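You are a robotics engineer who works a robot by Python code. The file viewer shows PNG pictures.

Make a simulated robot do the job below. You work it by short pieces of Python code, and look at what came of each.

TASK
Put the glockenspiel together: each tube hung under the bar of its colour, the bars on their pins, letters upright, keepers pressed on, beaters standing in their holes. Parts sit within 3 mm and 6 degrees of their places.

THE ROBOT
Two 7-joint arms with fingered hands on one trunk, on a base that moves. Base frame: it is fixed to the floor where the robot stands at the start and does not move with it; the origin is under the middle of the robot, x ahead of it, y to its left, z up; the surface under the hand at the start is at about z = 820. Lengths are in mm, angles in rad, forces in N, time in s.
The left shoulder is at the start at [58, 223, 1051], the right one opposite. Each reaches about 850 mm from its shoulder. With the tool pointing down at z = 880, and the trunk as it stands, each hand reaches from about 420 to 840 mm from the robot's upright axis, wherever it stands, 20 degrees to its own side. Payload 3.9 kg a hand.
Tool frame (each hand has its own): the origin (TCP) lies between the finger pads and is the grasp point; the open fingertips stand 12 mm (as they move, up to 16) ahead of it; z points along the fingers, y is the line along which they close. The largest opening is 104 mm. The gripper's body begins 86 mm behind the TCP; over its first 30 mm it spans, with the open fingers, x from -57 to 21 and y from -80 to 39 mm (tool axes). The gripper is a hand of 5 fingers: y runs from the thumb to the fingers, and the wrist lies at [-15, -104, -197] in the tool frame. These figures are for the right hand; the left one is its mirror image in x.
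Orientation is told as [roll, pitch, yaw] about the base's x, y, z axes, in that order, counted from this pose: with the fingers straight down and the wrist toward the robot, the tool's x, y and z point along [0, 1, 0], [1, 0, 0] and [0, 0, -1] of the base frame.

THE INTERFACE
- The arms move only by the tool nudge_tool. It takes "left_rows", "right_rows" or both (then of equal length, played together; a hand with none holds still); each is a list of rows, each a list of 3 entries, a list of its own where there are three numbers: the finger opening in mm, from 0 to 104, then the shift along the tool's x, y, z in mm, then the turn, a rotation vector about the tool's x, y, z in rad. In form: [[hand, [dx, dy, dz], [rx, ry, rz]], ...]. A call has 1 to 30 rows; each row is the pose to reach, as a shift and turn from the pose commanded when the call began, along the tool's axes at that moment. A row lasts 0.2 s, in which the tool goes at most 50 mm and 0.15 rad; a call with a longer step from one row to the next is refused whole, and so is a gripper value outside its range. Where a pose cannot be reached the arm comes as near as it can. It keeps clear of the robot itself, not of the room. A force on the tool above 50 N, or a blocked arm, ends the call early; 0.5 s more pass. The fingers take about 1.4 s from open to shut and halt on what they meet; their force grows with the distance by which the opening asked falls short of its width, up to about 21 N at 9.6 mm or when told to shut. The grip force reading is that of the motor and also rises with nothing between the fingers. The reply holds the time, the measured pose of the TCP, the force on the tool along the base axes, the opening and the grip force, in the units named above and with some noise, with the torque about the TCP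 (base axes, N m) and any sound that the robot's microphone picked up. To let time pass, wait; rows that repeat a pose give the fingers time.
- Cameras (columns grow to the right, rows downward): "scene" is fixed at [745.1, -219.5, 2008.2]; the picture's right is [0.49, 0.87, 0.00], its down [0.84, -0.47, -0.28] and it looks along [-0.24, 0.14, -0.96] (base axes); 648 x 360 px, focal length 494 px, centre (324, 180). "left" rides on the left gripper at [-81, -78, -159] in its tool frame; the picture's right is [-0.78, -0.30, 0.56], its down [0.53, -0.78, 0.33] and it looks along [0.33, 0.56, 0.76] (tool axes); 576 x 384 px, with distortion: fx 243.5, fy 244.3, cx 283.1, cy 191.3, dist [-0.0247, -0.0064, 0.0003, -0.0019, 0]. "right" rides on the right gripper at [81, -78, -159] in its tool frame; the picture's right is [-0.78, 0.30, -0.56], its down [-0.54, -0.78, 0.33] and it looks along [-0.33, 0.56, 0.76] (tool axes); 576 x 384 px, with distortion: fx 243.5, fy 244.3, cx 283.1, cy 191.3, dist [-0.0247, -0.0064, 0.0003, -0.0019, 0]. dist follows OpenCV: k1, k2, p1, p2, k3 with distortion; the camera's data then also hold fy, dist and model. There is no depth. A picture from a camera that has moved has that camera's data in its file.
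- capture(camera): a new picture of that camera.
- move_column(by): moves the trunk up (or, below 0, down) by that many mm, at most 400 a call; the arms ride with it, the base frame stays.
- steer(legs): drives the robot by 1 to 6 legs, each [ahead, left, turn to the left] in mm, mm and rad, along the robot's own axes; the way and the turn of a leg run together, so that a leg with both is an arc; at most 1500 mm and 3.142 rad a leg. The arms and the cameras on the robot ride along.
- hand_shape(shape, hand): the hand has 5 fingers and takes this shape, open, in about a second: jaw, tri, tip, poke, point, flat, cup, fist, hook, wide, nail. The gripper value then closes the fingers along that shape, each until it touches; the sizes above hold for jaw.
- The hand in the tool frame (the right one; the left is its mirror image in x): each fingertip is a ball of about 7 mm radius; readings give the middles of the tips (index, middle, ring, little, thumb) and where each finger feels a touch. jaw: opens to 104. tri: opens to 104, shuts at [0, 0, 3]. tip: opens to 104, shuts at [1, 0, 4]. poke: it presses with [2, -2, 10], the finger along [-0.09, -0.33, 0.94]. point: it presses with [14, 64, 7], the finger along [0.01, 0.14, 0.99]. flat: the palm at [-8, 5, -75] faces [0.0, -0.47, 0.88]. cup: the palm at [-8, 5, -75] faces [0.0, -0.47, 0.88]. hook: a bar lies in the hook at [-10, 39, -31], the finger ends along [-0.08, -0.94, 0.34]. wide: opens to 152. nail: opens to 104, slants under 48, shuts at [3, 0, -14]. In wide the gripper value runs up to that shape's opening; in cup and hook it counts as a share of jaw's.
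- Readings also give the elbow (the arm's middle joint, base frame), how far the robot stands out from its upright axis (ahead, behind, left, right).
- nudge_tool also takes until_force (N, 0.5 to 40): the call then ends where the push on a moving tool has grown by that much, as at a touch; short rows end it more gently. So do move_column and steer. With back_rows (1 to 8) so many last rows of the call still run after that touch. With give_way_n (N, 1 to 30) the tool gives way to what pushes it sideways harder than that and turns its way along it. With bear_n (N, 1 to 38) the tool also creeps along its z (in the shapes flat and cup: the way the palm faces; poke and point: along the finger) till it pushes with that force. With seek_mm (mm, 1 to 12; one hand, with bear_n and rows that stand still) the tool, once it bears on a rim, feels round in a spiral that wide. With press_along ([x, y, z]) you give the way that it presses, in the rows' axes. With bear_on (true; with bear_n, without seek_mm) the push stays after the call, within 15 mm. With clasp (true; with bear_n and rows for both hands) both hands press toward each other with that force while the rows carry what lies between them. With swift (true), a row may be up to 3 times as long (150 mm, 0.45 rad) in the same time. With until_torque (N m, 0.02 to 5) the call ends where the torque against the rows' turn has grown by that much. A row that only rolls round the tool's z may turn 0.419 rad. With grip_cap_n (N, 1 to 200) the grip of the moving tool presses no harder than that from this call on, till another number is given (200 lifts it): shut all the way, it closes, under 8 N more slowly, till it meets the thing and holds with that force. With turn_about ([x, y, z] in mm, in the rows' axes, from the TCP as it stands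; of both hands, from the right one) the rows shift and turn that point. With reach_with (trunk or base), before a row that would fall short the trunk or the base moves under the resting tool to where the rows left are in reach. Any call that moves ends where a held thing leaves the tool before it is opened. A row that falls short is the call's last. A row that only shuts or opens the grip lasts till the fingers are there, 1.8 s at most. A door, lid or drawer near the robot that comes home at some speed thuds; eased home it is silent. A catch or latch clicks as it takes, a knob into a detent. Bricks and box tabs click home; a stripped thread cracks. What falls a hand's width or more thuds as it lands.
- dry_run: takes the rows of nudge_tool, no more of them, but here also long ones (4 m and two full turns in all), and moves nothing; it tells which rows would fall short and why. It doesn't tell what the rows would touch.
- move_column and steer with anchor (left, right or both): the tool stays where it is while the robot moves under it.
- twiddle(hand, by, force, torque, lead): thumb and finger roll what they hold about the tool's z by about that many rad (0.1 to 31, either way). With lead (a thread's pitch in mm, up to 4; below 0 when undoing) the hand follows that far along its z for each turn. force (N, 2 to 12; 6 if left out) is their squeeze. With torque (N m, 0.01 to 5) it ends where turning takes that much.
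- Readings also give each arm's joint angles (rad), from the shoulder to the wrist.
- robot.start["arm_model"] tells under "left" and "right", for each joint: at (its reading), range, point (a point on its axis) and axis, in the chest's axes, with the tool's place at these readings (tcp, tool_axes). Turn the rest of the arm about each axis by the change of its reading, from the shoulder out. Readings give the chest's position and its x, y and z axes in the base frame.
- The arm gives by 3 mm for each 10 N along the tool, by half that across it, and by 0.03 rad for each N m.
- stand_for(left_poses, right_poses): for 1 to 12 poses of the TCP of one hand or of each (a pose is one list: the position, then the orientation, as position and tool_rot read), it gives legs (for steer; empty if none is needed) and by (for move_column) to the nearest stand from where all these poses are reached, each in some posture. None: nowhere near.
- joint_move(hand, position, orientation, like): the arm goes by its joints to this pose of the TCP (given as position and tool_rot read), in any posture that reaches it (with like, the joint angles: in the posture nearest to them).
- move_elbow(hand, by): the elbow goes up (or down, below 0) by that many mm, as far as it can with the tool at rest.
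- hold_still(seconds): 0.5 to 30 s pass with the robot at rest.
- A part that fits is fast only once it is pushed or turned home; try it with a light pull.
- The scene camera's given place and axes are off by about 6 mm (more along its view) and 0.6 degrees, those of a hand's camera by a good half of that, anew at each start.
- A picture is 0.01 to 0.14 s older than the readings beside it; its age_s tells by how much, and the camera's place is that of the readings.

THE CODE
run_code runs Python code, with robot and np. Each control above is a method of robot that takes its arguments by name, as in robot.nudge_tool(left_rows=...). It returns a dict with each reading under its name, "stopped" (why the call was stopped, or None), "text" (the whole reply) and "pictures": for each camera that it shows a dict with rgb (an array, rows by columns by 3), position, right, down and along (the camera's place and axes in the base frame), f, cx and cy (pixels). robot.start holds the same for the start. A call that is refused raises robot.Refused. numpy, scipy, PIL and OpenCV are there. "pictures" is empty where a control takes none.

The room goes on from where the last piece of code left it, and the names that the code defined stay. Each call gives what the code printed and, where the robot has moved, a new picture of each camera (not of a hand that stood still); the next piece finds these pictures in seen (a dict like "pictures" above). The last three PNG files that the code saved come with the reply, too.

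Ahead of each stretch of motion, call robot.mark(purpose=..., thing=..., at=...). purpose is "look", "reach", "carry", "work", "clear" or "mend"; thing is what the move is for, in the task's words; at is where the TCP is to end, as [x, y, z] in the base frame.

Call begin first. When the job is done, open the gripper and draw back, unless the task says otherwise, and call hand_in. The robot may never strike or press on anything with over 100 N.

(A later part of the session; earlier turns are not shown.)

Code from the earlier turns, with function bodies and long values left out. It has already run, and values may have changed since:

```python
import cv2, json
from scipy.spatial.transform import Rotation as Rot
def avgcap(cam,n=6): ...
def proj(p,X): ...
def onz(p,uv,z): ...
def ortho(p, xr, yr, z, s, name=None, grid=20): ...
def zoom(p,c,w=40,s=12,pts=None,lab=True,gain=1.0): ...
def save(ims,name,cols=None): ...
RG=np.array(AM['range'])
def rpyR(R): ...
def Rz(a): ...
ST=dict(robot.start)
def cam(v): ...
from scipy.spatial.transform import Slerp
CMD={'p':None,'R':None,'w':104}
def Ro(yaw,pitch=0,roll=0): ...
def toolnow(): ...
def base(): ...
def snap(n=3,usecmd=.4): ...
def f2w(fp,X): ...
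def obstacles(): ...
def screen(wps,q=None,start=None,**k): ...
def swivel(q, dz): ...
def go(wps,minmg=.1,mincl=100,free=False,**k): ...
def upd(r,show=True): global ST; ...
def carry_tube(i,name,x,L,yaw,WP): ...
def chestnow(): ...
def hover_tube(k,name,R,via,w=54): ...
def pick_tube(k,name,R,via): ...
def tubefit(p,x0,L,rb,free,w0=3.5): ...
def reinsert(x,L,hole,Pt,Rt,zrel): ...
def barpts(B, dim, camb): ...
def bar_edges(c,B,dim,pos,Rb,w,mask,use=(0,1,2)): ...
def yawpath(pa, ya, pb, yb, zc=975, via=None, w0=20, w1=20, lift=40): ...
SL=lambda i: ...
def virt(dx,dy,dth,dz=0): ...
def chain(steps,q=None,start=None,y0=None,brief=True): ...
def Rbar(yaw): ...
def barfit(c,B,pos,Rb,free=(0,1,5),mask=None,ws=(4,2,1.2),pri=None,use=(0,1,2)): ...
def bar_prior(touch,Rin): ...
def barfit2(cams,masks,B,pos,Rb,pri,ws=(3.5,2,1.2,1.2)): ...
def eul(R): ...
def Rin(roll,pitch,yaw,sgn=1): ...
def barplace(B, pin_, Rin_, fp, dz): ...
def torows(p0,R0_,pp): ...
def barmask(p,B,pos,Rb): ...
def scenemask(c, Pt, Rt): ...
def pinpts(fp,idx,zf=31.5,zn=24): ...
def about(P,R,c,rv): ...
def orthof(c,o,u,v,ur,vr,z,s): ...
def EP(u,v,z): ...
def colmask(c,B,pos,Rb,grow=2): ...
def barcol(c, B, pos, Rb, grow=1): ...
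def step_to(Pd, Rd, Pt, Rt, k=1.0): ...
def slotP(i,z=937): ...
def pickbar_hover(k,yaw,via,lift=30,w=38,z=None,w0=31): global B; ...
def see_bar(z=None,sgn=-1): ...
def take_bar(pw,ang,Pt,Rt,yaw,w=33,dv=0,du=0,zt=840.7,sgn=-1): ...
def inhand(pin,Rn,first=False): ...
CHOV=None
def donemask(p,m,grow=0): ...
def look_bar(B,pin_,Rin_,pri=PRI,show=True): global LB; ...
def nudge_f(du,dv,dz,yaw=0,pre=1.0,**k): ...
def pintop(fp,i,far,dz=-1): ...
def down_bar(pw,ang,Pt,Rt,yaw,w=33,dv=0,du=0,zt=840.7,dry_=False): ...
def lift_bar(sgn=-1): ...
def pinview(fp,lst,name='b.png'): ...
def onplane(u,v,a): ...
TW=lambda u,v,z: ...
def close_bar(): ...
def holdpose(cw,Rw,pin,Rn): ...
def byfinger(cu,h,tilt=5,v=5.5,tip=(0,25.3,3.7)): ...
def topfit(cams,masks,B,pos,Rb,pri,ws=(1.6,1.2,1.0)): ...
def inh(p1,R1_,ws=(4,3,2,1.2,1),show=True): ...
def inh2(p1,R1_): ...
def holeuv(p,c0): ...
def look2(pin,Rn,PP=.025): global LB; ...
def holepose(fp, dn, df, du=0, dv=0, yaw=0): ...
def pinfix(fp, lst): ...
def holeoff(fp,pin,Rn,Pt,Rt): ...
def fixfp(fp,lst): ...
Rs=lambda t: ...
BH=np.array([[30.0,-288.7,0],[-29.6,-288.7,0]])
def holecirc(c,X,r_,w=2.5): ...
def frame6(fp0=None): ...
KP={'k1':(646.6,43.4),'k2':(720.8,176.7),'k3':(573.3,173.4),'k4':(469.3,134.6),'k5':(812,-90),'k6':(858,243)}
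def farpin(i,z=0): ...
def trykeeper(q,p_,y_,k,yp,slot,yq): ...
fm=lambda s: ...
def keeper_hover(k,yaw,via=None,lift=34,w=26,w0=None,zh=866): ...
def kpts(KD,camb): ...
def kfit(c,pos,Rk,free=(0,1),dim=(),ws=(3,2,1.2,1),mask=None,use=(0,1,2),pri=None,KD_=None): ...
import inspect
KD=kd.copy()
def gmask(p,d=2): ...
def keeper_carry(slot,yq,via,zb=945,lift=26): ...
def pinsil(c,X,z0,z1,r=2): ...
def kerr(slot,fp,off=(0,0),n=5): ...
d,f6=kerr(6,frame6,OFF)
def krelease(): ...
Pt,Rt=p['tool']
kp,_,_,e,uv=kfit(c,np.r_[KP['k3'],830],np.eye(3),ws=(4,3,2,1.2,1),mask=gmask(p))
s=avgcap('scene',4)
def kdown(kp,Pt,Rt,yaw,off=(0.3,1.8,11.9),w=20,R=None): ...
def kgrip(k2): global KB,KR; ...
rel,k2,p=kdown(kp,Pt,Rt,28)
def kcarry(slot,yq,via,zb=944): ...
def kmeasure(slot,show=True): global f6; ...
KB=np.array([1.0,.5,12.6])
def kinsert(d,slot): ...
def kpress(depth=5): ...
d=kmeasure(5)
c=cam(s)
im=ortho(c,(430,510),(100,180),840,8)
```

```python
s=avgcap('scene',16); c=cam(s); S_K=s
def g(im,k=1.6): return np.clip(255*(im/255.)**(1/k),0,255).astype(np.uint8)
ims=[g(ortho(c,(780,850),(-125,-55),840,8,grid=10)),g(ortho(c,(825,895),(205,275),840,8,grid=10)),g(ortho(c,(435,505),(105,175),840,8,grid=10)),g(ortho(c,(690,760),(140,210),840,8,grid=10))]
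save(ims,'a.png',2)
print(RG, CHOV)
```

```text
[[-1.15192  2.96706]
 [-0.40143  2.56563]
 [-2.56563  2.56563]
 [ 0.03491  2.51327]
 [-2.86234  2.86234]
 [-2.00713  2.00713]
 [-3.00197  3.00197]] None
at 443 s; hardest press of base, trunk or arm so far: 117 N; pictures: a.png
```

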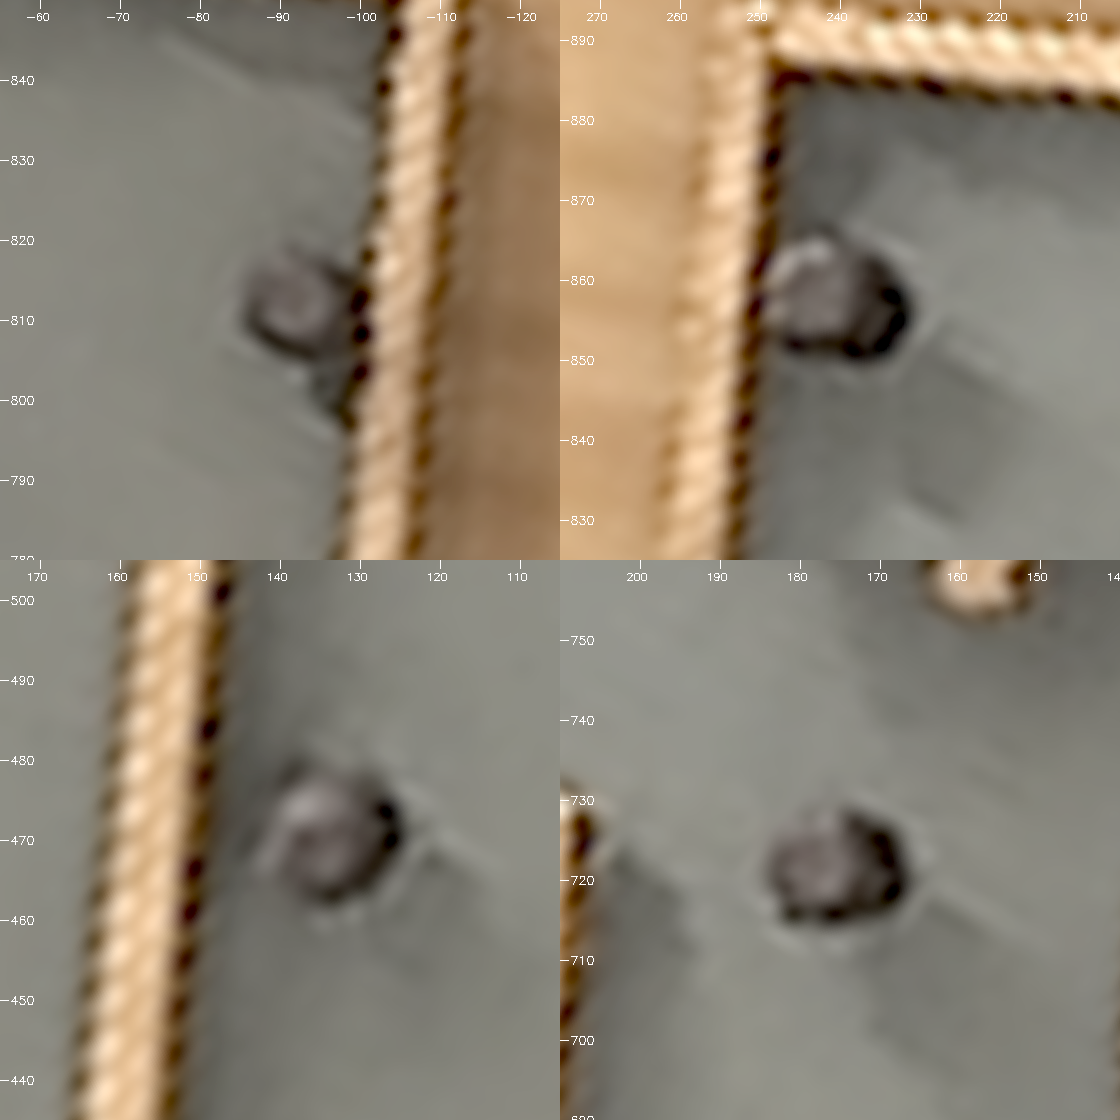

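```python
def krelease():
    p0,R0_=base(); robot.mark(purpose='clear',thing='keeper',at=(p0+[0,0,40]).round().tolist())
    p1=p0+[0,0,5.5]; r=upd(robot.nudge_tool(right_rows=torows(p0,R0_,[(p0+[0,0,2],R0_,15),(p0+[0,0,4],R0_,20),(p1,R0_,20)]),grip_cap_n=7)); CMD['p'],CMD['R'],CMD['w']=p1,R0_,20; print(r.get('right_touch')); return r
def kreach(k,yaw,via,w=20,zh=860):
    global kp,p,Pt,Rt
    wp=keeper_hover(k,yaw,via=via,w=w,w0=20,zh=zh,lift=30); wp=[(base()[0]+[0,0,12],base()[1],20)]+wp; print(fm(screen(wp)))
    robot.mark(purpose='reach',thing='keeper',at=[round(KP[k][0]),round(KP[k][1]),842])
    r=go(wp,vmax=42)
    p=snap(4); Pt,Rt=p['tool']; c=cam(p)
    kp,_,_,e,uv=kfit(c,np.r_[KP[k],830],np.eye(3),ws=(4,3,2,1.2,1),mask=gmask(p)); print(kp,e)
    save([zoom(p,proj(c,kp)[0],40,8,pts=uv,gain=1.5),g(ortho(c,(kp[0]-40,kp[0]+40),(kp[1]-40,kp[1]+40),840,8,grid=10),1.3)],'a.png')
wp=keeper_hover('k4',-8,via=[520,-150,985],w=20,w0=20,zh=860,lift=30); sc=screen(wp+[(np.r_[KP['k4'],842],Rbar(-8),20)]); print(fm(sc))
assert sc['mg']>.12
r=krelease(); assert not r.get('right_touch')
kreach('k4',-8,[520,-150,985])
```

```text
137/137/0.16(j6)
t 444.0 stop None | p [485.8, -452.1, 941.0] o [-0.2 -2.6 35.8] F [0.5, 0.3, -0.7] w 18.7 0.1 | q [ 1.51  1.76 -1.24  1.69  1.96 -1.09 -0.55] el [102.4, -548.9, 1094.6]
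None
139/139/0.15(j6)
t 448.7 stop None | p [469.3, 136.1, 860.9] o [ 0.2 -2.7 -7.9] F [0.0, -0.2, 0.1] w 20.3 0.1 | q [ 1.65  0.07 -1.6   1.67  0.86 -1.78  1.87] el [398.7, -165.1, 1062.9]
[467.99181737 133.61189709 830.        ] (np.float64(0.19), 16)
at 449 s; hardest press of base, trunk or arm so far: 117 N; pictures: scene, right, a.png
```

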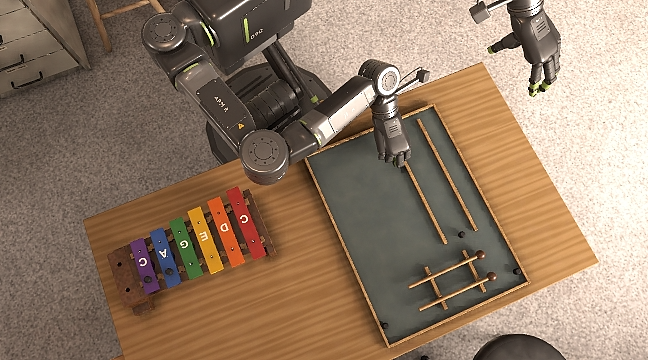

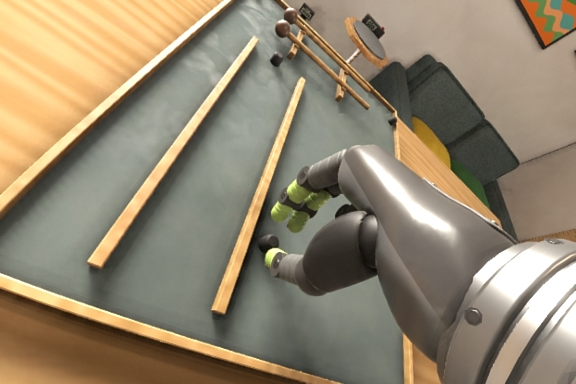

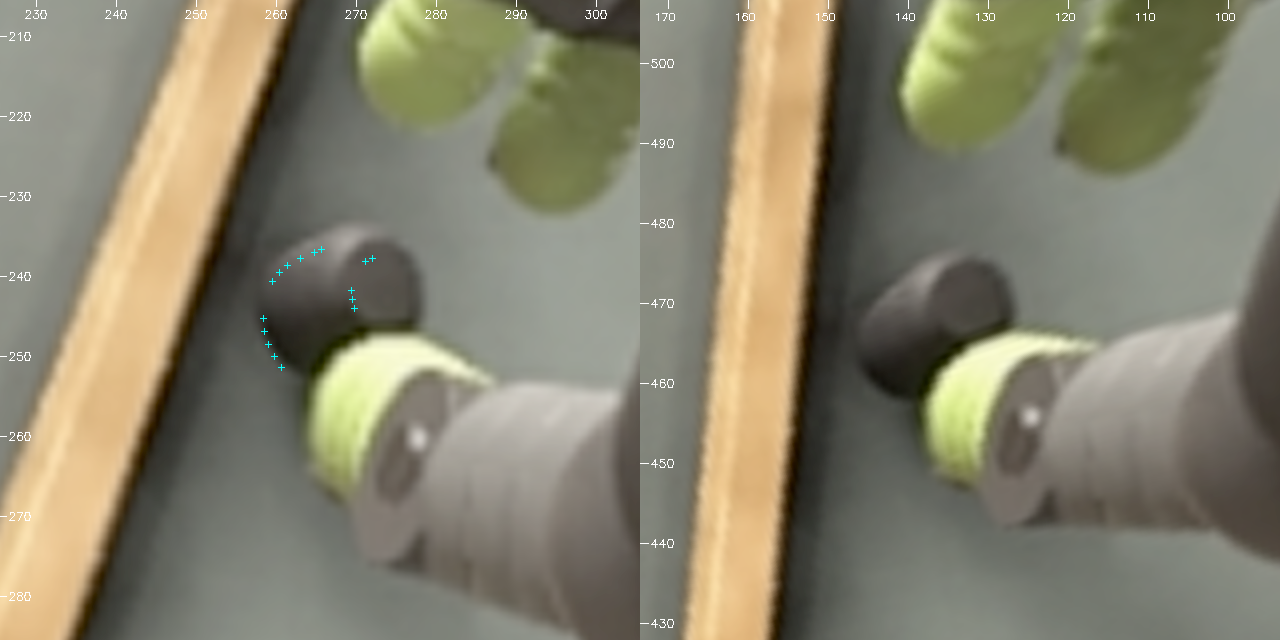

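```python
def gmask(p,d=2):
    im=p['rgb'].astype(float); m=((im[...,1]-im[...,2])>.2*im[...,1])&(im[...,1]>im[...,0]*.98)&(im[...,1]>22)
    m[:185]=0; m[275:]=0; m[:,:255]=0; m[:,325:]=0
    m=cv2.morphologyEx(m.astype(np.uint8),cv2.MORPH_OPEN,np.ones((2,2),np.uint8))
    return cv2.dilate(m,cv2.getStructuringElement(cv2.MORPH_ELLIPSE,(2*d+1,2*d+1)))
p=snap(8); Pt,Rt=p['tool']; c=cam(p); M=gmask(p)
k0=onz(c,[273.3,242],843.1)[0]; print(k0); k0[2]=830
kp,_,_,e,uv=kfit(c,k0,np.eye(3),ws=(1.5,1.2,1),mask=M); print(kp,e)
allp=proj(c,kpts(KD,c['position']-kp)[0]+kp)
q=dict(p); q['rgb']=np.where(M[...,None]>0,p['rgb']//2,p['rgb'])
save([zoom(q,proj(c,kp)[0],25,12,pts=uv,gain=1.2),zoom(p,proj(c,kp)[0],25,12,pts=allp,gain=1.2)],'a.png')
```

```text
[468.36191648 133.91563491 843.1       ]
[468.07703647 133.55249982 830.        ] (np.float64(0.2), 18)
at 449 s; hardest press of base, trunk or arm so far: 117 N; pictures: a.png
```

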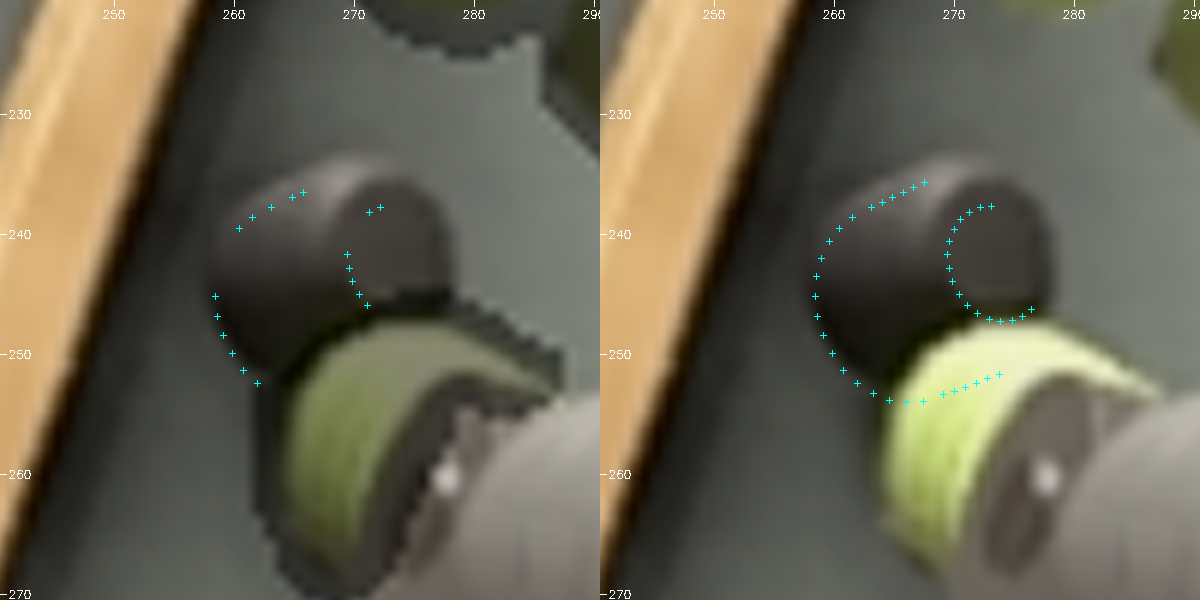

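```python
src=inspect.getsource(kfit).replace("edges2(c,uv[m_],nn[m_],w,-1,None,1.5)","edges2(c,uv[m_],nn[m_],min(w,1.5),0,None,1.5)")
KFIT_SRC=src; exec(src)
k0=onz(c,[272.7,240.3],843.1)[0]; print(k0); k0[2]=830
kp,_,_,e,uv=kfit(c,k0,np.eye(3),ws=(1.2,1),mask=M); print(kp,e)
save([zoom(p,proj(c,kp)[0],25,12,pts=uv,gain=1.2)],'b.png')
if np.linalg.norm(kp-k0)<1.2:
    rel,k2,p=kdown((kp+k0)/2,Pt,Rt,-8,off=(0.9,1.3,11.9))
    if abs(rel[0]-.3)<1.9 and abs(rel[1]-1.3)<2 and 10.5<rel[2]<13.2: r=kgrip(k2)
```

```text
[469.58564952 134.78739078 843.1       ]
[469.21744545 135.10958037 830.        ] (np.float64(0.2), 24)
t 450.2 stop None | p [467.5, 134.7, 842.1] o [-0.1 -2.8 -7.9] F [-0.5, 0.1, 0.5] w 20.3 0.1 | q [ 1.62  0.08 -1.62  1.68  0.83 -1.76  1.89] el [397.2, -164.0, 1051.6]
keeper in tool [ 2.23  0.82 11.79] (np.float64(0.21), 23) None [468.55131888 135.85489643 830.        ]
at 450 s; hardest press of base, trunk or arm so far: 117 N; pictures: scene, right, b.png
```

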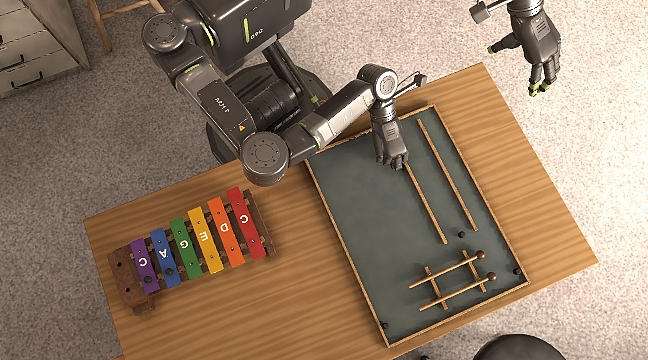

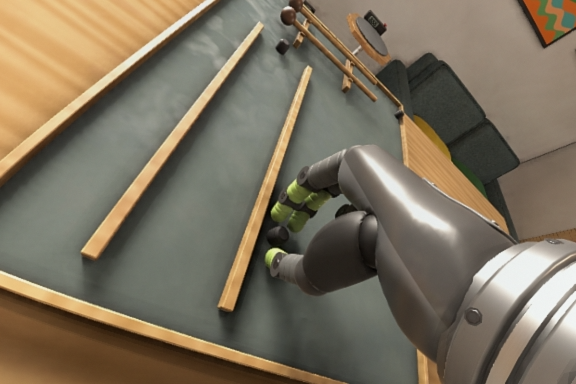

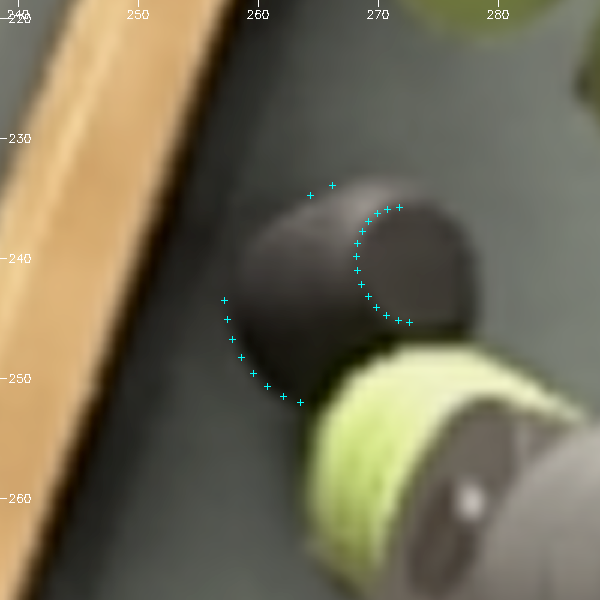

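```python
r=kgrip(k2)
```

```text
t 451.3 stop None | p [467.4, 134.6, 842.4] o [-0.1 -2.8 -7.9] F [-0.1, -1.1, 0.3] w 4.3 5.1 | q [ 1.62  0.08 -1.62  1.68  0.83 -1.76  1.89] el [397.2, -164.0, 1051.6]
   tips [[9.0, 11.3, 4.5], [-7.3, 10.4, 3.7], [-25.3, -7.0, -56.2], [-35.6, -8.2, -63.1], [-0.6, -11.4, 3.4]]
[[5.1, 7.0, 5.2], [-4.3, 5.5, 4.3], None, None, [-0.6, -6.7, 4.2]]
KB [-0.08  0.05 12.07] (np.float64(0.09), 6)
  tilt [-4.   4.8  0. ] [ 0.16 -0.86 12.03] (np.float64(0.15), 14)
at 451 s; hardest press of base, trunk or arm so far: 117 N; pictures: scene, right, a.png
```

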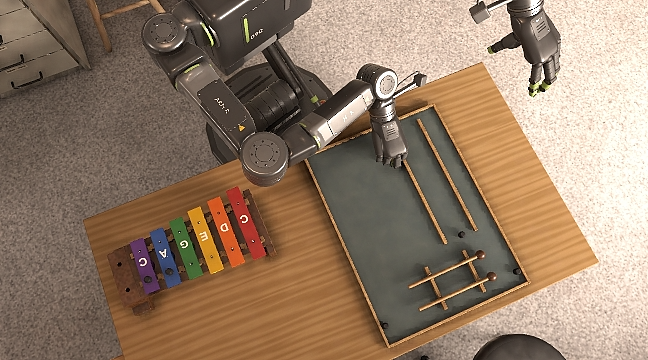

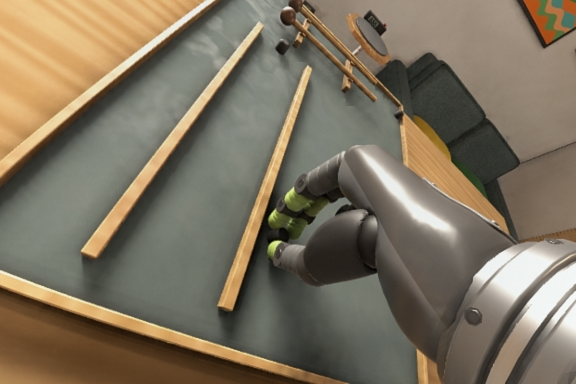

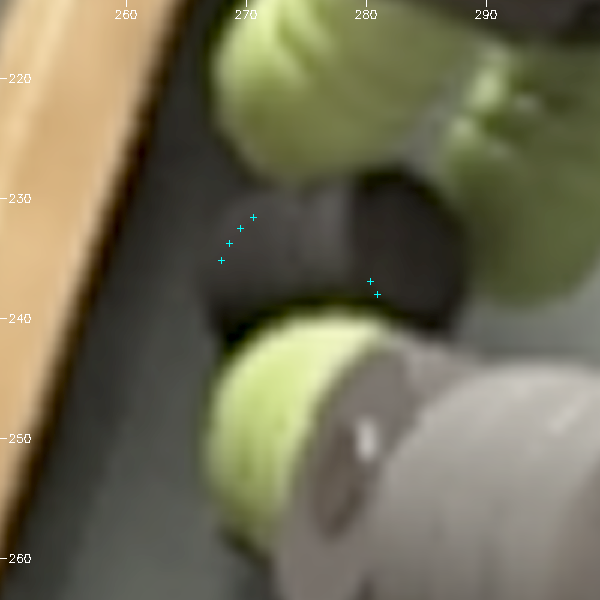

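```python
KB=np.array([.7,.3,12.1]); FP=np.array([465.7,-262.0,905.4,np.radians(-5.17)])
def kcarry(slot,yq,via,zb=944):
    wp,Pe=keeper_carry(slot,yq,via,zb=zb); p0,R0_=base(); wp=[(p0+[0,0,10],R0_,0)]+wp[:-1]+[(Pe+[0,0,4],wp[-1][1],0),wp[-1]]; print(fm(screen(wp)))
    robot.mark(purpose='carry',thing='keeper',at=Pe.round().tolist())
    r=go(wp,vmax=36,hold=1); print(r.get('right_touch')); return r
r=kcarry(4,25,[500,-110,982]); d=kmeasure(4)
```

```text
161/161/0.22(j6)
t 456.3 stop None | p [489.7, -406.2, 955.4] o [ 0.1 -2.7 24.9] F [0.8, 0.6, -0.1] w 5.1 7.1 | q [ 1.66  1.73 -1.3   1.88  1.71 -1.1  -0.09] el [106.9, -547.6, 1082.6]
[[6.2, 5.9, 3.7], [-5.4, 5.9, 4.4], None, None, [0.1, -4.4, 3.0]]
pin offsets [[0.32, 0.63], [0.25, 0.38], [0.17, 0.25], [0.76, 1.09]]
pin offsets [[0.32, 0.63], [0.25, 0.38], [0.17, 0.25], [0.76, 1.09]]
pin offsets [[-0.06, 0.05], [-0.12, -0.21], [-0.21, -0.34], [0.39, 0.5]]
numpy/_core/fromnumeric.py:3860: RuntimeWarning: Mean of empty slice.
  return _methods._mean(a, axis=axis, dtype=dtype,
numpy/_core/_methods.py:144: RuntimeWarning: invalid value encountered in scalar divide
  ret = ret.dtype.type(ret / rcount)
in hand [ 0.7  0.3 12.1] (np.float64(nan), 0)
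frame [ 465.63 -261.49] keeper base - pin top [-1.05 -0.95  5.79]
at 456 s; hardest press of base, trunk or arm so far: 117 N; pictures: scene, right, a.png
```

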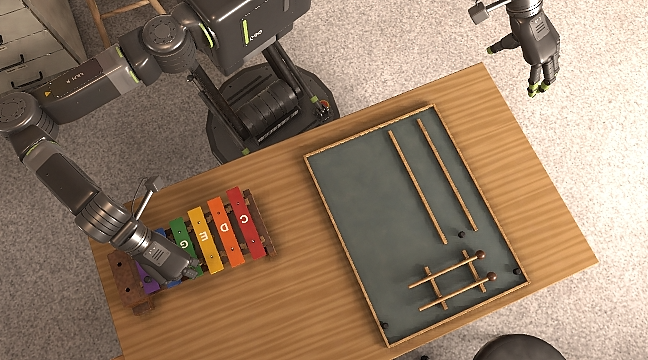

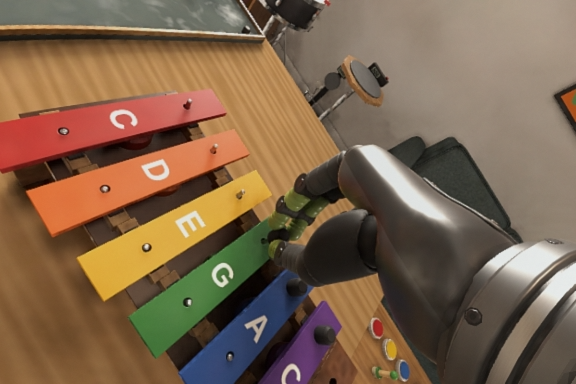

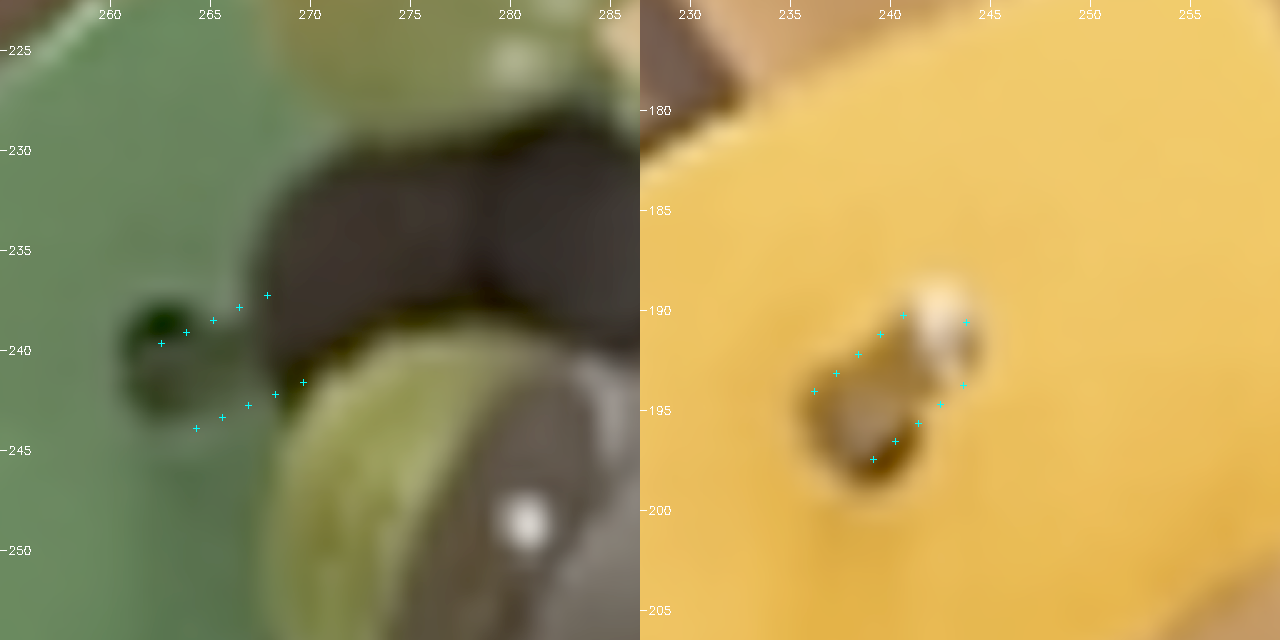

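```python
KB=np.array([.6,.5,12.2])
_gmask=gmask
def gmask(p,d=2):
    m=_gmask(p,d)
    if m[215:250,255:265].mean()>.6:
        m[:]=0; m[:230]=1; m[242:]=1
    return m
r=nudge_f(.8,.7,-3,pre=3); d=kmeasure(4)
if np.hypot(d[0],d[1])<1.2:
    r,dd=kinsert(d,4)
    if dd[2]<-8 and not r.get('heard'): r=kpress()
```

```text
t 457.2 stop None | p [491.4, -404.6, 953.8] o [ 0.1 -2.7 24.9] F [0.2, -0.3, -0.1] w 5.1 6.7 | q [ 1.65  1.73 -1.3   1.88  1.7  -1.09 -0.08] el [112.0, -547.8, 1083.3]
pin offsets [[0.28, 0.37], [0.32, 0.32], [0.26, 0.05], [0.43, 0.26]]
pin offsets [[0.28, 0.37], [0.32, 0.32], [0.26, 0.05], [0.43, 0.26]]
pin offsets [[-0.04, 0.12], [-0.0, 0.07], [-0.06, -0.2], [0.11, 0.01]]
in hand [ 0.64  0.55 12.2 ] (np.float64(0.12), 8)
frame [ 465.63 -261.7 ] keeper base - pin top [0.53 0.91 2.92]
t 459.7 stop stopped in row 8 (right hand): the force on the tool changed by as much as was asked; the commanded pose now lies on the row's line, as far along as the tool got | p [491.5, -405.0, 940.2] o [ 0.1 -2.7 24.9] F [-0.8, 1.9, 2.6] w 5.5 7.3 | q [ 1.63  1.74 -1.32  1.89  1.7  -1.04 -0.09] el [108.2, -549.1, 1082.2]
    heard : snap
snap [[5.0, 6.7, 3.4], [-4.7, 5.6, 2.0], None, None, [-0.3, -6.6, 3.1]]
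now [-0.21  0.5  -9.87]
at 460 s; hardest press of base, trunk or arm so far: 117 N; pictures: scene, right, a.png
```

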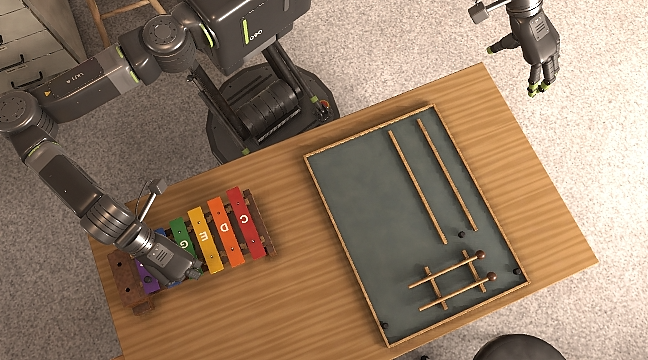

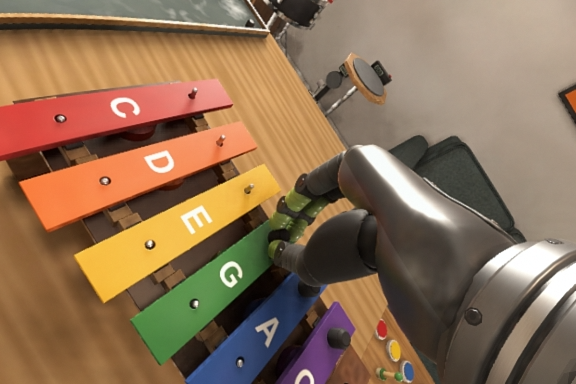

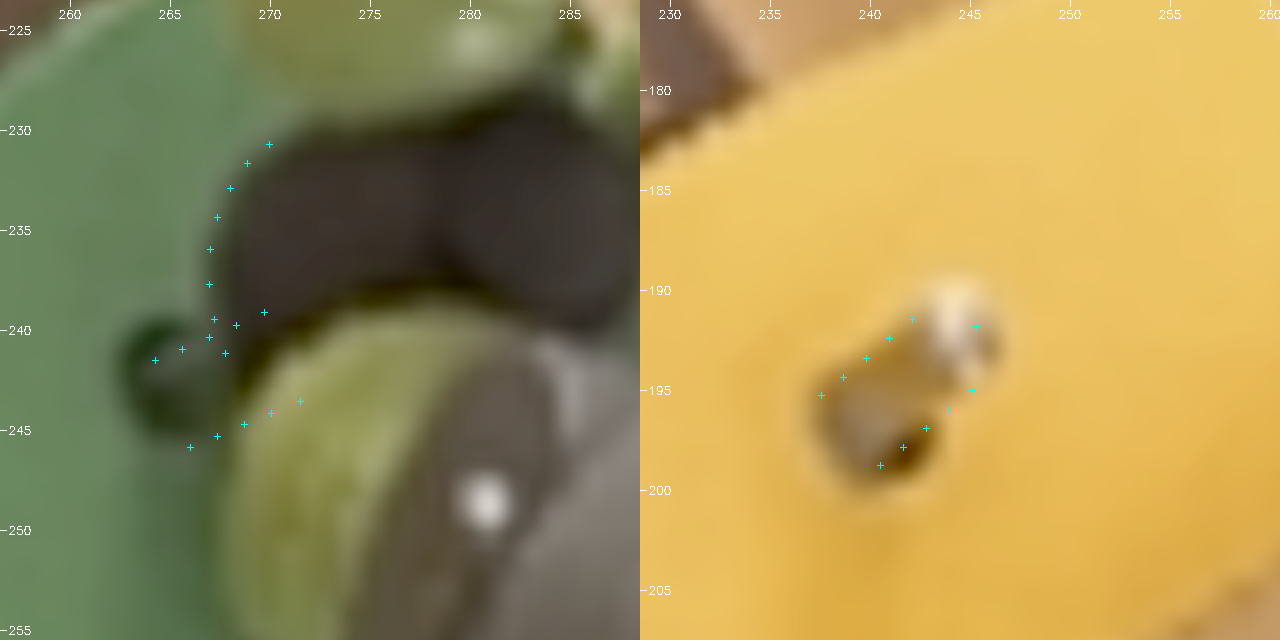

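```python
import time
def Rup(phi,lean=0):
    z=np.array([np.cos(np.radians(phi)),np.sin(np.radians(phi)),0]); x=np.array([0,0,1.]); return np.array([x,np.cross(z,x),z]).T
KP['k5']=(812.5,-92.0); KP['k6']=(858.0,241.5); KP['k2']=(720.3,177.0)
BHW=f2w(FP,np.array([list(b)[:2]+[0] for b in BH],float)); print(BHW)
BG={'b1':np.array([777.8,130,850.]),'b2':np.array([832,125,850.])}
def stand(x,y,th,dz=0):
    b=ST['robot x, y, heading']; return virt(x-b[0],y-b[1],th-b[2],dz)
def beater_path(a,h,phi,ztop=1075,zend=975):
    Ra=Ro(-5); Rb=Rup(phi); sl=Slerp([0,1],Rot.from_matrix([Ra,Rb])); top=np.r_[h[:2],ztop]
    a1=a+[0,0,50]; wp=[(a1,Ra,0)]
    for s_,z in ((.15,960),(.35,1030),(.6,1075),(.85,1085)): wp.append((np.r_[(a1+(top-a1)*s_)[:2],z],sl(min(1,s_*1.1)).as_matrix(),0))
    return wp+[(top,Rb,0),(np.r_[h[:2],zend],Rb,0)]
def trystand(x,y,th,dz=0,tasks='256ab',phi=0,yq=0,verbose=True):
    global CHOV
    CHOV,(p_,R_)=stand(x,y,th,dz); out=[]; worst=9
    try:
        p_=p_+[0,0,40]; y_=np.degrees(rpyR(R_)[2]); q=ST['right_joint angles']
        for t in tasks:
            if t in '256':
                k,yp,slot={'2':('k2',10,3),'5':('k5',10,2),'6':('k6',-20,1)}[t]
                s1,s2,b=trykeeper(q,p_,y_,k,yp,slot,yq); q=s2['q']; p_=b; y_=yq
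            else:
                a=BG['b1' if t=='a' else 'b2']; s1=screen(yawpath(p_,y_,a+[0,0,25],-5,zc=978,lift=30)+[(a,Ro(-5),20)],q=q,start=(p_,Ro(y_)))
                s2=screen(beater_path(a,BHW[0 if t=='a' else 1],phi),q=s1['q'],start=(a,Ro(-5)))
            out.append('%s %s > %s'%(t,fm(s1),fm(s2)))
    finally: CHOV=None
    print((x,y,th,dz),' | '.join(out))
t0=time.time()
for y,th in ((200,.5),(200,.8),(280,.5),(280,.8),(280,1.1)):
    trystand(round(5+.087*y),y,th)
print(time.time()-t0)
```

```text
[[ 469.56287003 -552.22882048  905.4       ]
 [ 410.20533969 -546.85819749  905.4       ]]
(22, 200, 0.5, 0) 2 160/160/0.70(j6) > 155/155/0.26(j2) | 5 142/142/0.28(j2) > 146/146/0.25(j2) | 6 153/153/0.10(j4)X > 151/151/0.09(j4) | a 144/144/0.27(j2) > 137/114/0.00(j2)X | b 147/147/0.27(j2) > 136/118/0.00(j2)X
(22, 200, 0.8, 0) 2 186/186/0.66(j4) > 176/176/0.00(j2)X | 5 132/132/0.01(j2) > 133/132/0.00(j2)X | 6 128/128/0.01(j2) > 131/131/0.00(j2)X | a 118/118/0.01(j2) > 16/108/0.00(j2)X | b 118/118/0.01(j2) > 10/111/0.00(j2)X
(29, 280, 0.5, 0) 2 189/189/0.70(j4) > 183/183/0.34(j2) | 5 182/180/0.36(j2) > 183/182/0.29(j2) | 6 184/184/0.30(j2) > 185/185/0.26(j2) | a 178/178/0.27(j2) > 175/125/0.06(j2) | b 181/181/0.27(j2) > 177/177/0.00(j2)X
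(29, 280, 0.8, 0) 2 224/224/0.62(j4) > 214/200/0.00(j2)X | 5 192/190/0.05(j2) > 190/190/0.00(j2)X | 6 195/195/0.00(j2)X > 198/178/0.00(j2)X | a 160/160/0.00(j2) > 65/125/0.00(j2)X | b 160/160/0.00(j2) > 159/140/0.00(j2)X
(29, 280, 1.1, 0) 2 238/238/0.34(j2) > 110/151/0.00(j2)X | 5 117/167/0.03(j2) > 126/145/0.00(j2)X | 6 85/147/0.01(j2) > 98/134/0.00(j2)X | a 76/142/0.00(j6)X > 52/102/0.00(j2)X | b 89/142/0.00(j6) > 54/109/0.00(j2)X
3.3666610717773438
at 460 s; hardest press of base, trunk or arm so far: 117 N; pictures: none, as the robot has not moved
```

```python
for y,th,dz in ((240,.3,0),(240,.4,0),(280,.3,0),(280,.4,0),(320,.3,0),(240,.3,-60),(280,.3,-60),(200,.35,-80)):
    trystand(round(5+.087*y),y,th,dz)
print()
for phi in (-30,-15,15,30):
    for y,th,dz in ((240,.35,0),(280,.35,0),(140,.3,0)):
        print(phi,end=' '); trystand(round(5+.087*y),y,th,dz,tasks='ab',phi=phi)
```

```text
(26, 240, 0.3, 0) 2 171/171/0.69(j4) > 166/166/0.56(j2) | 5 160/159/0.58(j2) > 162/161/0.54(j2) | 6 164/164/0.00(j4)X > 232/375/0.00(j1)X | a 658/401/0.00(j1)X > 658/401/0.00(j1)X | b 658/401/0.00(j1)X > 658/401/0.00(j1)X
(26, 240, 0.4, 0) 2 170/170/0.70(j4) > 165/165/0.42(j2) | 5 158/158/0.44(j2) > 160/160/0.40(j2) | 6 162/162/0.00(j4)X > 106/10/0.00(j1)X | a 276/273/0.00(j1)X > 266/264/0.00(j1)X | b 274/272/0.00(j1)X > 266/264/0.00(j1)X
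(29, 280, 0.3, 0) 2 185/185/0.70(j6) > 177/177/0.60(j2) | 5 177/177/0.58(j4) > 177/177/0.56(j2) | 6 175/175/0.18(j4)X > 183/183/0.30(j4)X | a 175/175/0.57(j2) > 165/125/0.32(j2) | b 177/177/0.57(j2) > 166/166/0.20(j2)
(29, 280, 0.4, 0) 2 185/185/0.70(j4) > 178/178/0.47(j2) | 5 176/176/0.48(j2) > 178/178/0.42(j2) | 6 178/178/0.41(j4) > 176/176/0.39(j2) | a 168/168/0.40(j2) > 160/125/0.19(j2) | b 172/172/0.40(j2) > 160/160/0.07(j2)
(33, 320, 0.3, 0) 2 196/196/0.70(j4) > 189/189/0.66(j2) | 5 195/194/0.40(j4) > 194/194/0.44(j4) | 6 189/189/0.14(j4) > 187/187/0.28(j4) | a 179/180/0.57(j2) > 171/125/0.37(j2) | b 183/183/0.57(j2) > 172/172/0.26(j2)
(26, 240, 0.3, -60) 2 119/119/0.50(j6) > 117/117/0.48(j6) | 5 108/108/0.54(j6) > 109/109/0.54(j2) | 6 110/110/0.09(j4)X > 110/110/0.09(j4)X | a 102/102/0.35(j6) > 89/89/0.24(j2) | b 103/103/0.38(j6) > 88/88/0.08(j2)
(29, 280, 0.3, -60) 2 129/129/0.52(j6) > 125/125/0.51(j6) | 5 123/123/0.52(j6) > 122/122/0.55(j6) | 6 118/118/0.32(j6) > 118/118/0.31(j6) | a 112/112/0.38(j6) > 100/100/0.30(j2) | b 113/113/0.41(j6) > 100/100/0.17(j2)
(22, 200, 0.35, -80) 2 84/84/0.42(j6) > 85/85/0.37(j6) | 5 73/73/0.46(j6) > 74/74/0.47(j6) | 6 75/75/0.09(j4)X > 79/79/0.09(j4)X | a 68/68/0.22(j6) > 60/60/0.11(j2) | b 69/69/0.26(j6) > 63/63/0.00(j2)X

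-30 (26, 240, 0.35, 0) a 171/171/0.68(j6) > 160/69/0.00(j7) | b 172/172/0.69(j6) > 161/114/0.03(j7)
-30 (29, 280, 0.35, 0) a 185/185/0.70(j6) > 175/69/0.00(j7) | b 186/186/0.69(j6) > 176/114/0.10(j2)
-30 (17, 140, 0.3, 0) a 153/153/0.64(j6) > 142/69/0.00(j7) | b 154/154/0.29(j4) > 144/114/0.00(j7)
-15 (26, 240, 0.35, 0) a 171/171/0.68(j6) > 160/99/0.14(j2) | b 172/172/0.69(j6) > 163/150/0.00(j2)X
-15 (29, 280, 0.35, 0) a 185/185/0.70(j6) > 175/99/0.20(j2) | b 186/186/0.69(j6) > 175/152/0.07(j2)
-15 (17, 140, 0.3, 0) a 153/153/0.64(j6) > 141/99/0.00(j7) | b 154/154/0.29(j4) > 142/142/0.00(j2)X
15 (26, 240, 0.35, 0) a 171/171/0.68(j6) > 161/130/0.25(j2) | b 172/172/0.69(j6) > 162/162/0.13(j2)
15 (29, 280, 0.35, 0) a 185/185/0.70(j6) > 176/130/0.31(j2) | b 186/186/0.69(j6) > 175/175/0.21(j2)
15 (17, 140, 0.3, 0) a 153/153/0.64(j6) > 138/130/0.19(j2) | b 154/154/0.29(j4) > 141/141/0.04(j2)
30 (26, 240, 0.35, 0) a 171/171/0.68(j6) > 161/120/0.30(j4) | b 172/172/0.69(j6) > 162/162/0.25(j2)
30 (29, 280, 0.35, 0) a 185/185/0.70(j6) > 176/139/0.09(j4)X | b 186/186/0.69(j6) > 176/176/0.14(j4)X
30 (17, 140, 0.3, 0) a 153/153/0.64(j6) > 138/120/0.19(j2) | b 154/154/0.29(j4) > 140/140/0.06(j2)
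at 460 s; hardest press of base, trunk or arm so far: 117 N; pictures: none, as the robot has not moved
```

```python
for y,th,dz in ((320,.35,0),(320,.38,0),(345,.33,0),(345,.36,0),(320,.35,-25),(305,.37,0)):
    trystand(round(3+.087*y),y,th,dz,phi=8)
print(ST['chest position'])
```

```text
(31, 320, 0.35, 0) 2 198/198/0.70(j4) > 190/190/0.60(j2) | 5 195/195/0.49(j4) > 194/194/0.52(j4) | 6 190/190/0.43(j4) > 188/188/0.48(j4) | a 178/180/0.50(j2) > 173/133/0.34(j2) | b 183/184/0.50(j2) > 174/174/0.24(j2)
(31, 320, 0.38, 0) 2 198/198/0.70(j4) > 191/191/0.55(j2) | 5 195/194/0.54(j4) > 195/194/0.49(j2) | 6 190/190/0.50(j2) > 189/189/0.44(j2) | a 179/182/0.45(j2) > 176/133/0.30(j2) | b 183/186/0.45(j2) > 177/177/0.21(j2)
(33, 345, 0.33, 0) 2 206/208/0.70(j4) > 201/201/0.65(j2) | 5 208/203/0.20(j4) > 207/204/0.29(j4) | 6 200/200/0.48(j4) > 199/199/0.52(j4) | a 179/192/0.54(j2) > 185/132/0.00(j1)X | b 184/195/0.54(j2) > 186/186/0.09(j4)X
(33, 345, 0.36, 0) 2 208/208/0.70(j4) > 202/202/0.61(j2) | 5 208/203/0.33(j4) > 207/204/0.38(j4) | 6 198/201/0.55(j6) > 200/200/0.49(j2) | a 180/193/0.50(j2) > 188/134/0.07(j4)X | b 183/197/0.50(j2) > 188/185/0.13(j4)X
(31, 320, 0.35, -25) 2 175/175/0.66(j6) > 170/170/0.60(j2) | 5 173/173/0.61(j4) > 172/172/0.53(j2) | 6 167/167/0.45(j6) > 167/167/0.45(j6) | a 156/161/0.49(j2) > 155/133/0.33(j2) | b 161/163/0.49(j2) > 155/155/0.24(j2)
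(30, 305, 0.37, 0) 2 192/192/0.70(j4) > 185/185/0.54(j2) | 5 187/187/0.56(j2) > 188/188/0.49(j2) | 6 185/185/0.43(j4) > 183/183/0.45(j2) | a 175/175/0.46(j2) > 168/133/0.29(j2) | b 180/180/0.46(j2) > 169/169/0.19(j2)
[-2.4, -13.4, 1081.7]
at 460 s; hardest press of base, trunk or arm so far: 117 N; pictures: none, as the robot has not moved
```

```python
p0,R0_=base(); robot.mark(purpose='clear',thing='keeper',at=(p0+[0,0,60]).round().tolist())
r=upd(robot.nudge_tool(right_rows=torows(p0,R0_,[(p0+[0,0,.5],R0_,15),(p0+[0,0,1],R0_,20),(p0+[0,0,2],R0_,20)]),grip_cap_n=7)); CMD['p'],CMD['R'],CMD['w']=p0+[0,0,2],R0_,20; print(r.get('right_touch'))
assert not r.get('right_touch')
p0,R0_=base(); r=go([(p0+[0,0,20],R0_,20),(p0+[5,25,55],Rbar(15),20)],vmax=30)
b=ST['robot x, y, heading']; dth=.365-b[2]; leg=Rz(-(b[2]+dth/2))@np.array([29-b[0],312-b[1],0]); print(leg,dth)
robot.mark(purpose='reach',thing='keeper',at=[720,177,842])
r=upd(robot.steer(legs=[[float(leg[0]),float(leg[1]),float(dth)]])); CMD['p']=None
print(ST['robot x, y, heading'],ST['chest position'],ST['left_position'])
```

```text
t 461.6 stop None | p [490.3, -405.8, 942.6] o [ 0.1 -2.7 24.9] F [0.5, -0.4, 0.1] w 18.8 0.3 | q [ 1.63  1.74 -1.32  1.89  1.7  -1.05 -0.09] el [107.9, -551.4, 1080.0]
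None
t 462.8 stop None | p [495.3, -381.7, 998.7] o [ 0.  -2.9 15.4] F [-0.2, 0.7, 0.4] w 18.8 0.0 | q [ 1.68  1.66 -1.16  1.95  1.55 -1.24  0.24] el [130.5, -546.8, 1082.2]
[126.48612064 305.8300039    0.        ] 0.174
t 465.5 stop None | p [585.2, 53.2, 998.6] o [-0.1 -2.8 26. ] F [-0.3, -0.6, -0.3] w 18.8 0.0 | q [ 1.68  1.66 -1.16  1.95  1.55 -1.25  0.24] el [256.5, -172.2, 1085.6]
[21.5, 323.5, 0.376] [29.7, 327.4, 1082.0] [461.7, 769.1, 1139.5]
at 465 s; hardest press of base, trunk or arm so far: 117 N; pictures: scene, right, left
```

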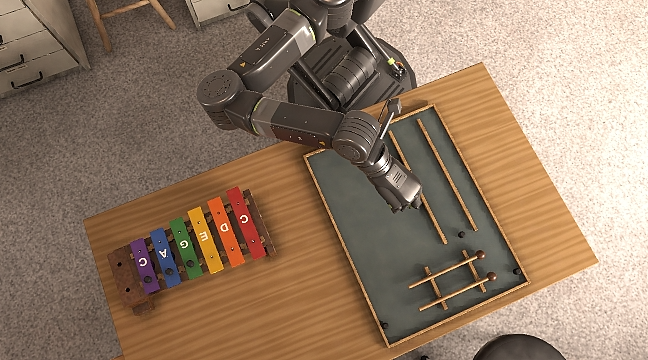

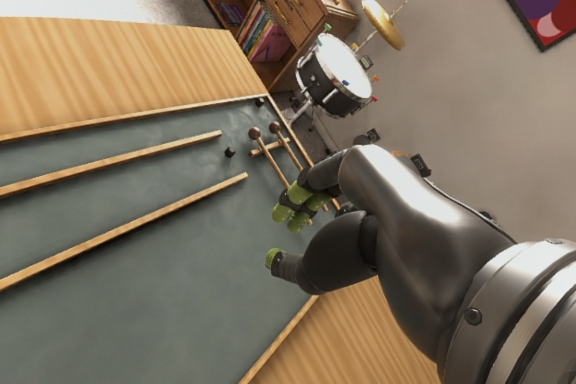

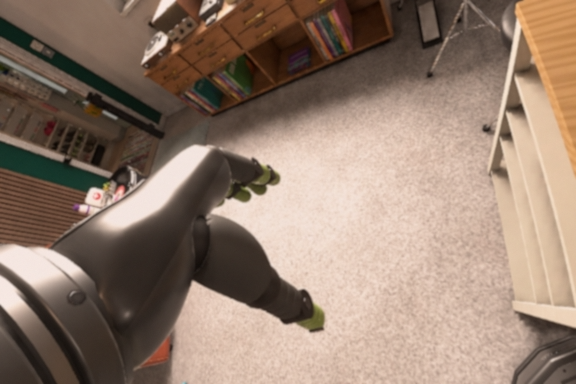

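```python
b=ST['robot x, y, heading']; trystand(b[0],b[1],b[2],0,phi=8)
p=snap(4); c=cam(p)
k0,_,_,e,uv=kfit(c,np.r_[KP['k2'],830],np.eye(3),ws=(4,3,2,1.2,1)); print(k0,e)
assert np.linalg.norm(k0[:2]-KP['k2'])<8
p0,R0_=base(); Pe=np.r_[KP['k2'],860]; yaw=10
wp=[(p0+[.75,.75,.45]*(Pe-p0),Rbar(13),20),(Pe+[0,0,22],Rbar(yaw),20),(Pe,Rbar(yaw),20)]; print(fm(screen(wp)))
r=go(wp,vmax=38,hold=1)
def klook(k):
    global kp,p,Pt,Rt,c
    p=snap(5); Pt,Rt=p['tool']; c=cam(p)
    kp,_,_,e,uv=kfit(c,np.r_[KP[k],830],np.eye(3),ws=(4,3,2,1.5,1.2,1),mask=gmask(p)); print(kp,e)
    save([zoom(p,proj(c,kp)[0],27,12,pts=uv,gain=1.5),g(ortho(c,(kp[0]-40,kp[0]+40),(kp[1]-40,kp[1]+40),840,8,grid=10),1.3)],'a.png')
klook('k2')
```

```text
(21.5, 323.5, 0.376, 0) 2 201/201/0.50(j6) > 192/192/0.58(j2) | 5 197/197/0.40(j4) > 197/196/0.44(j4) | 6 190/190/0.41(j4) > 189/189/0.46(j4) | a 170/180/0.48(j2) > 173/133/0.13(j4) | b 177/185/0.48(j2) > 174/174/0.23(j2)
[720.36879072 176.87165446 830.        ] (np.float64(0.05), 44)
196/196/0.58(j4)
t 467.4 stop None | p [720.3, 177.3, 862.5] o [ 0.2 -2.9 10.1] F [-0.1, -0.7, 0.9] w 18.8 0.0 | q [ 1.46  1.12 -1.31  1.63  0.99 -1.09  0.8 ] el [398.4, -78.1, 1044.1]
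[721.13228719 178.24439796 830.        ] (np.float64(0.09), 35)
at 467 s; hardest press of base, trunk or arm so far: 117 N; pictures: scene, right, a.png
```

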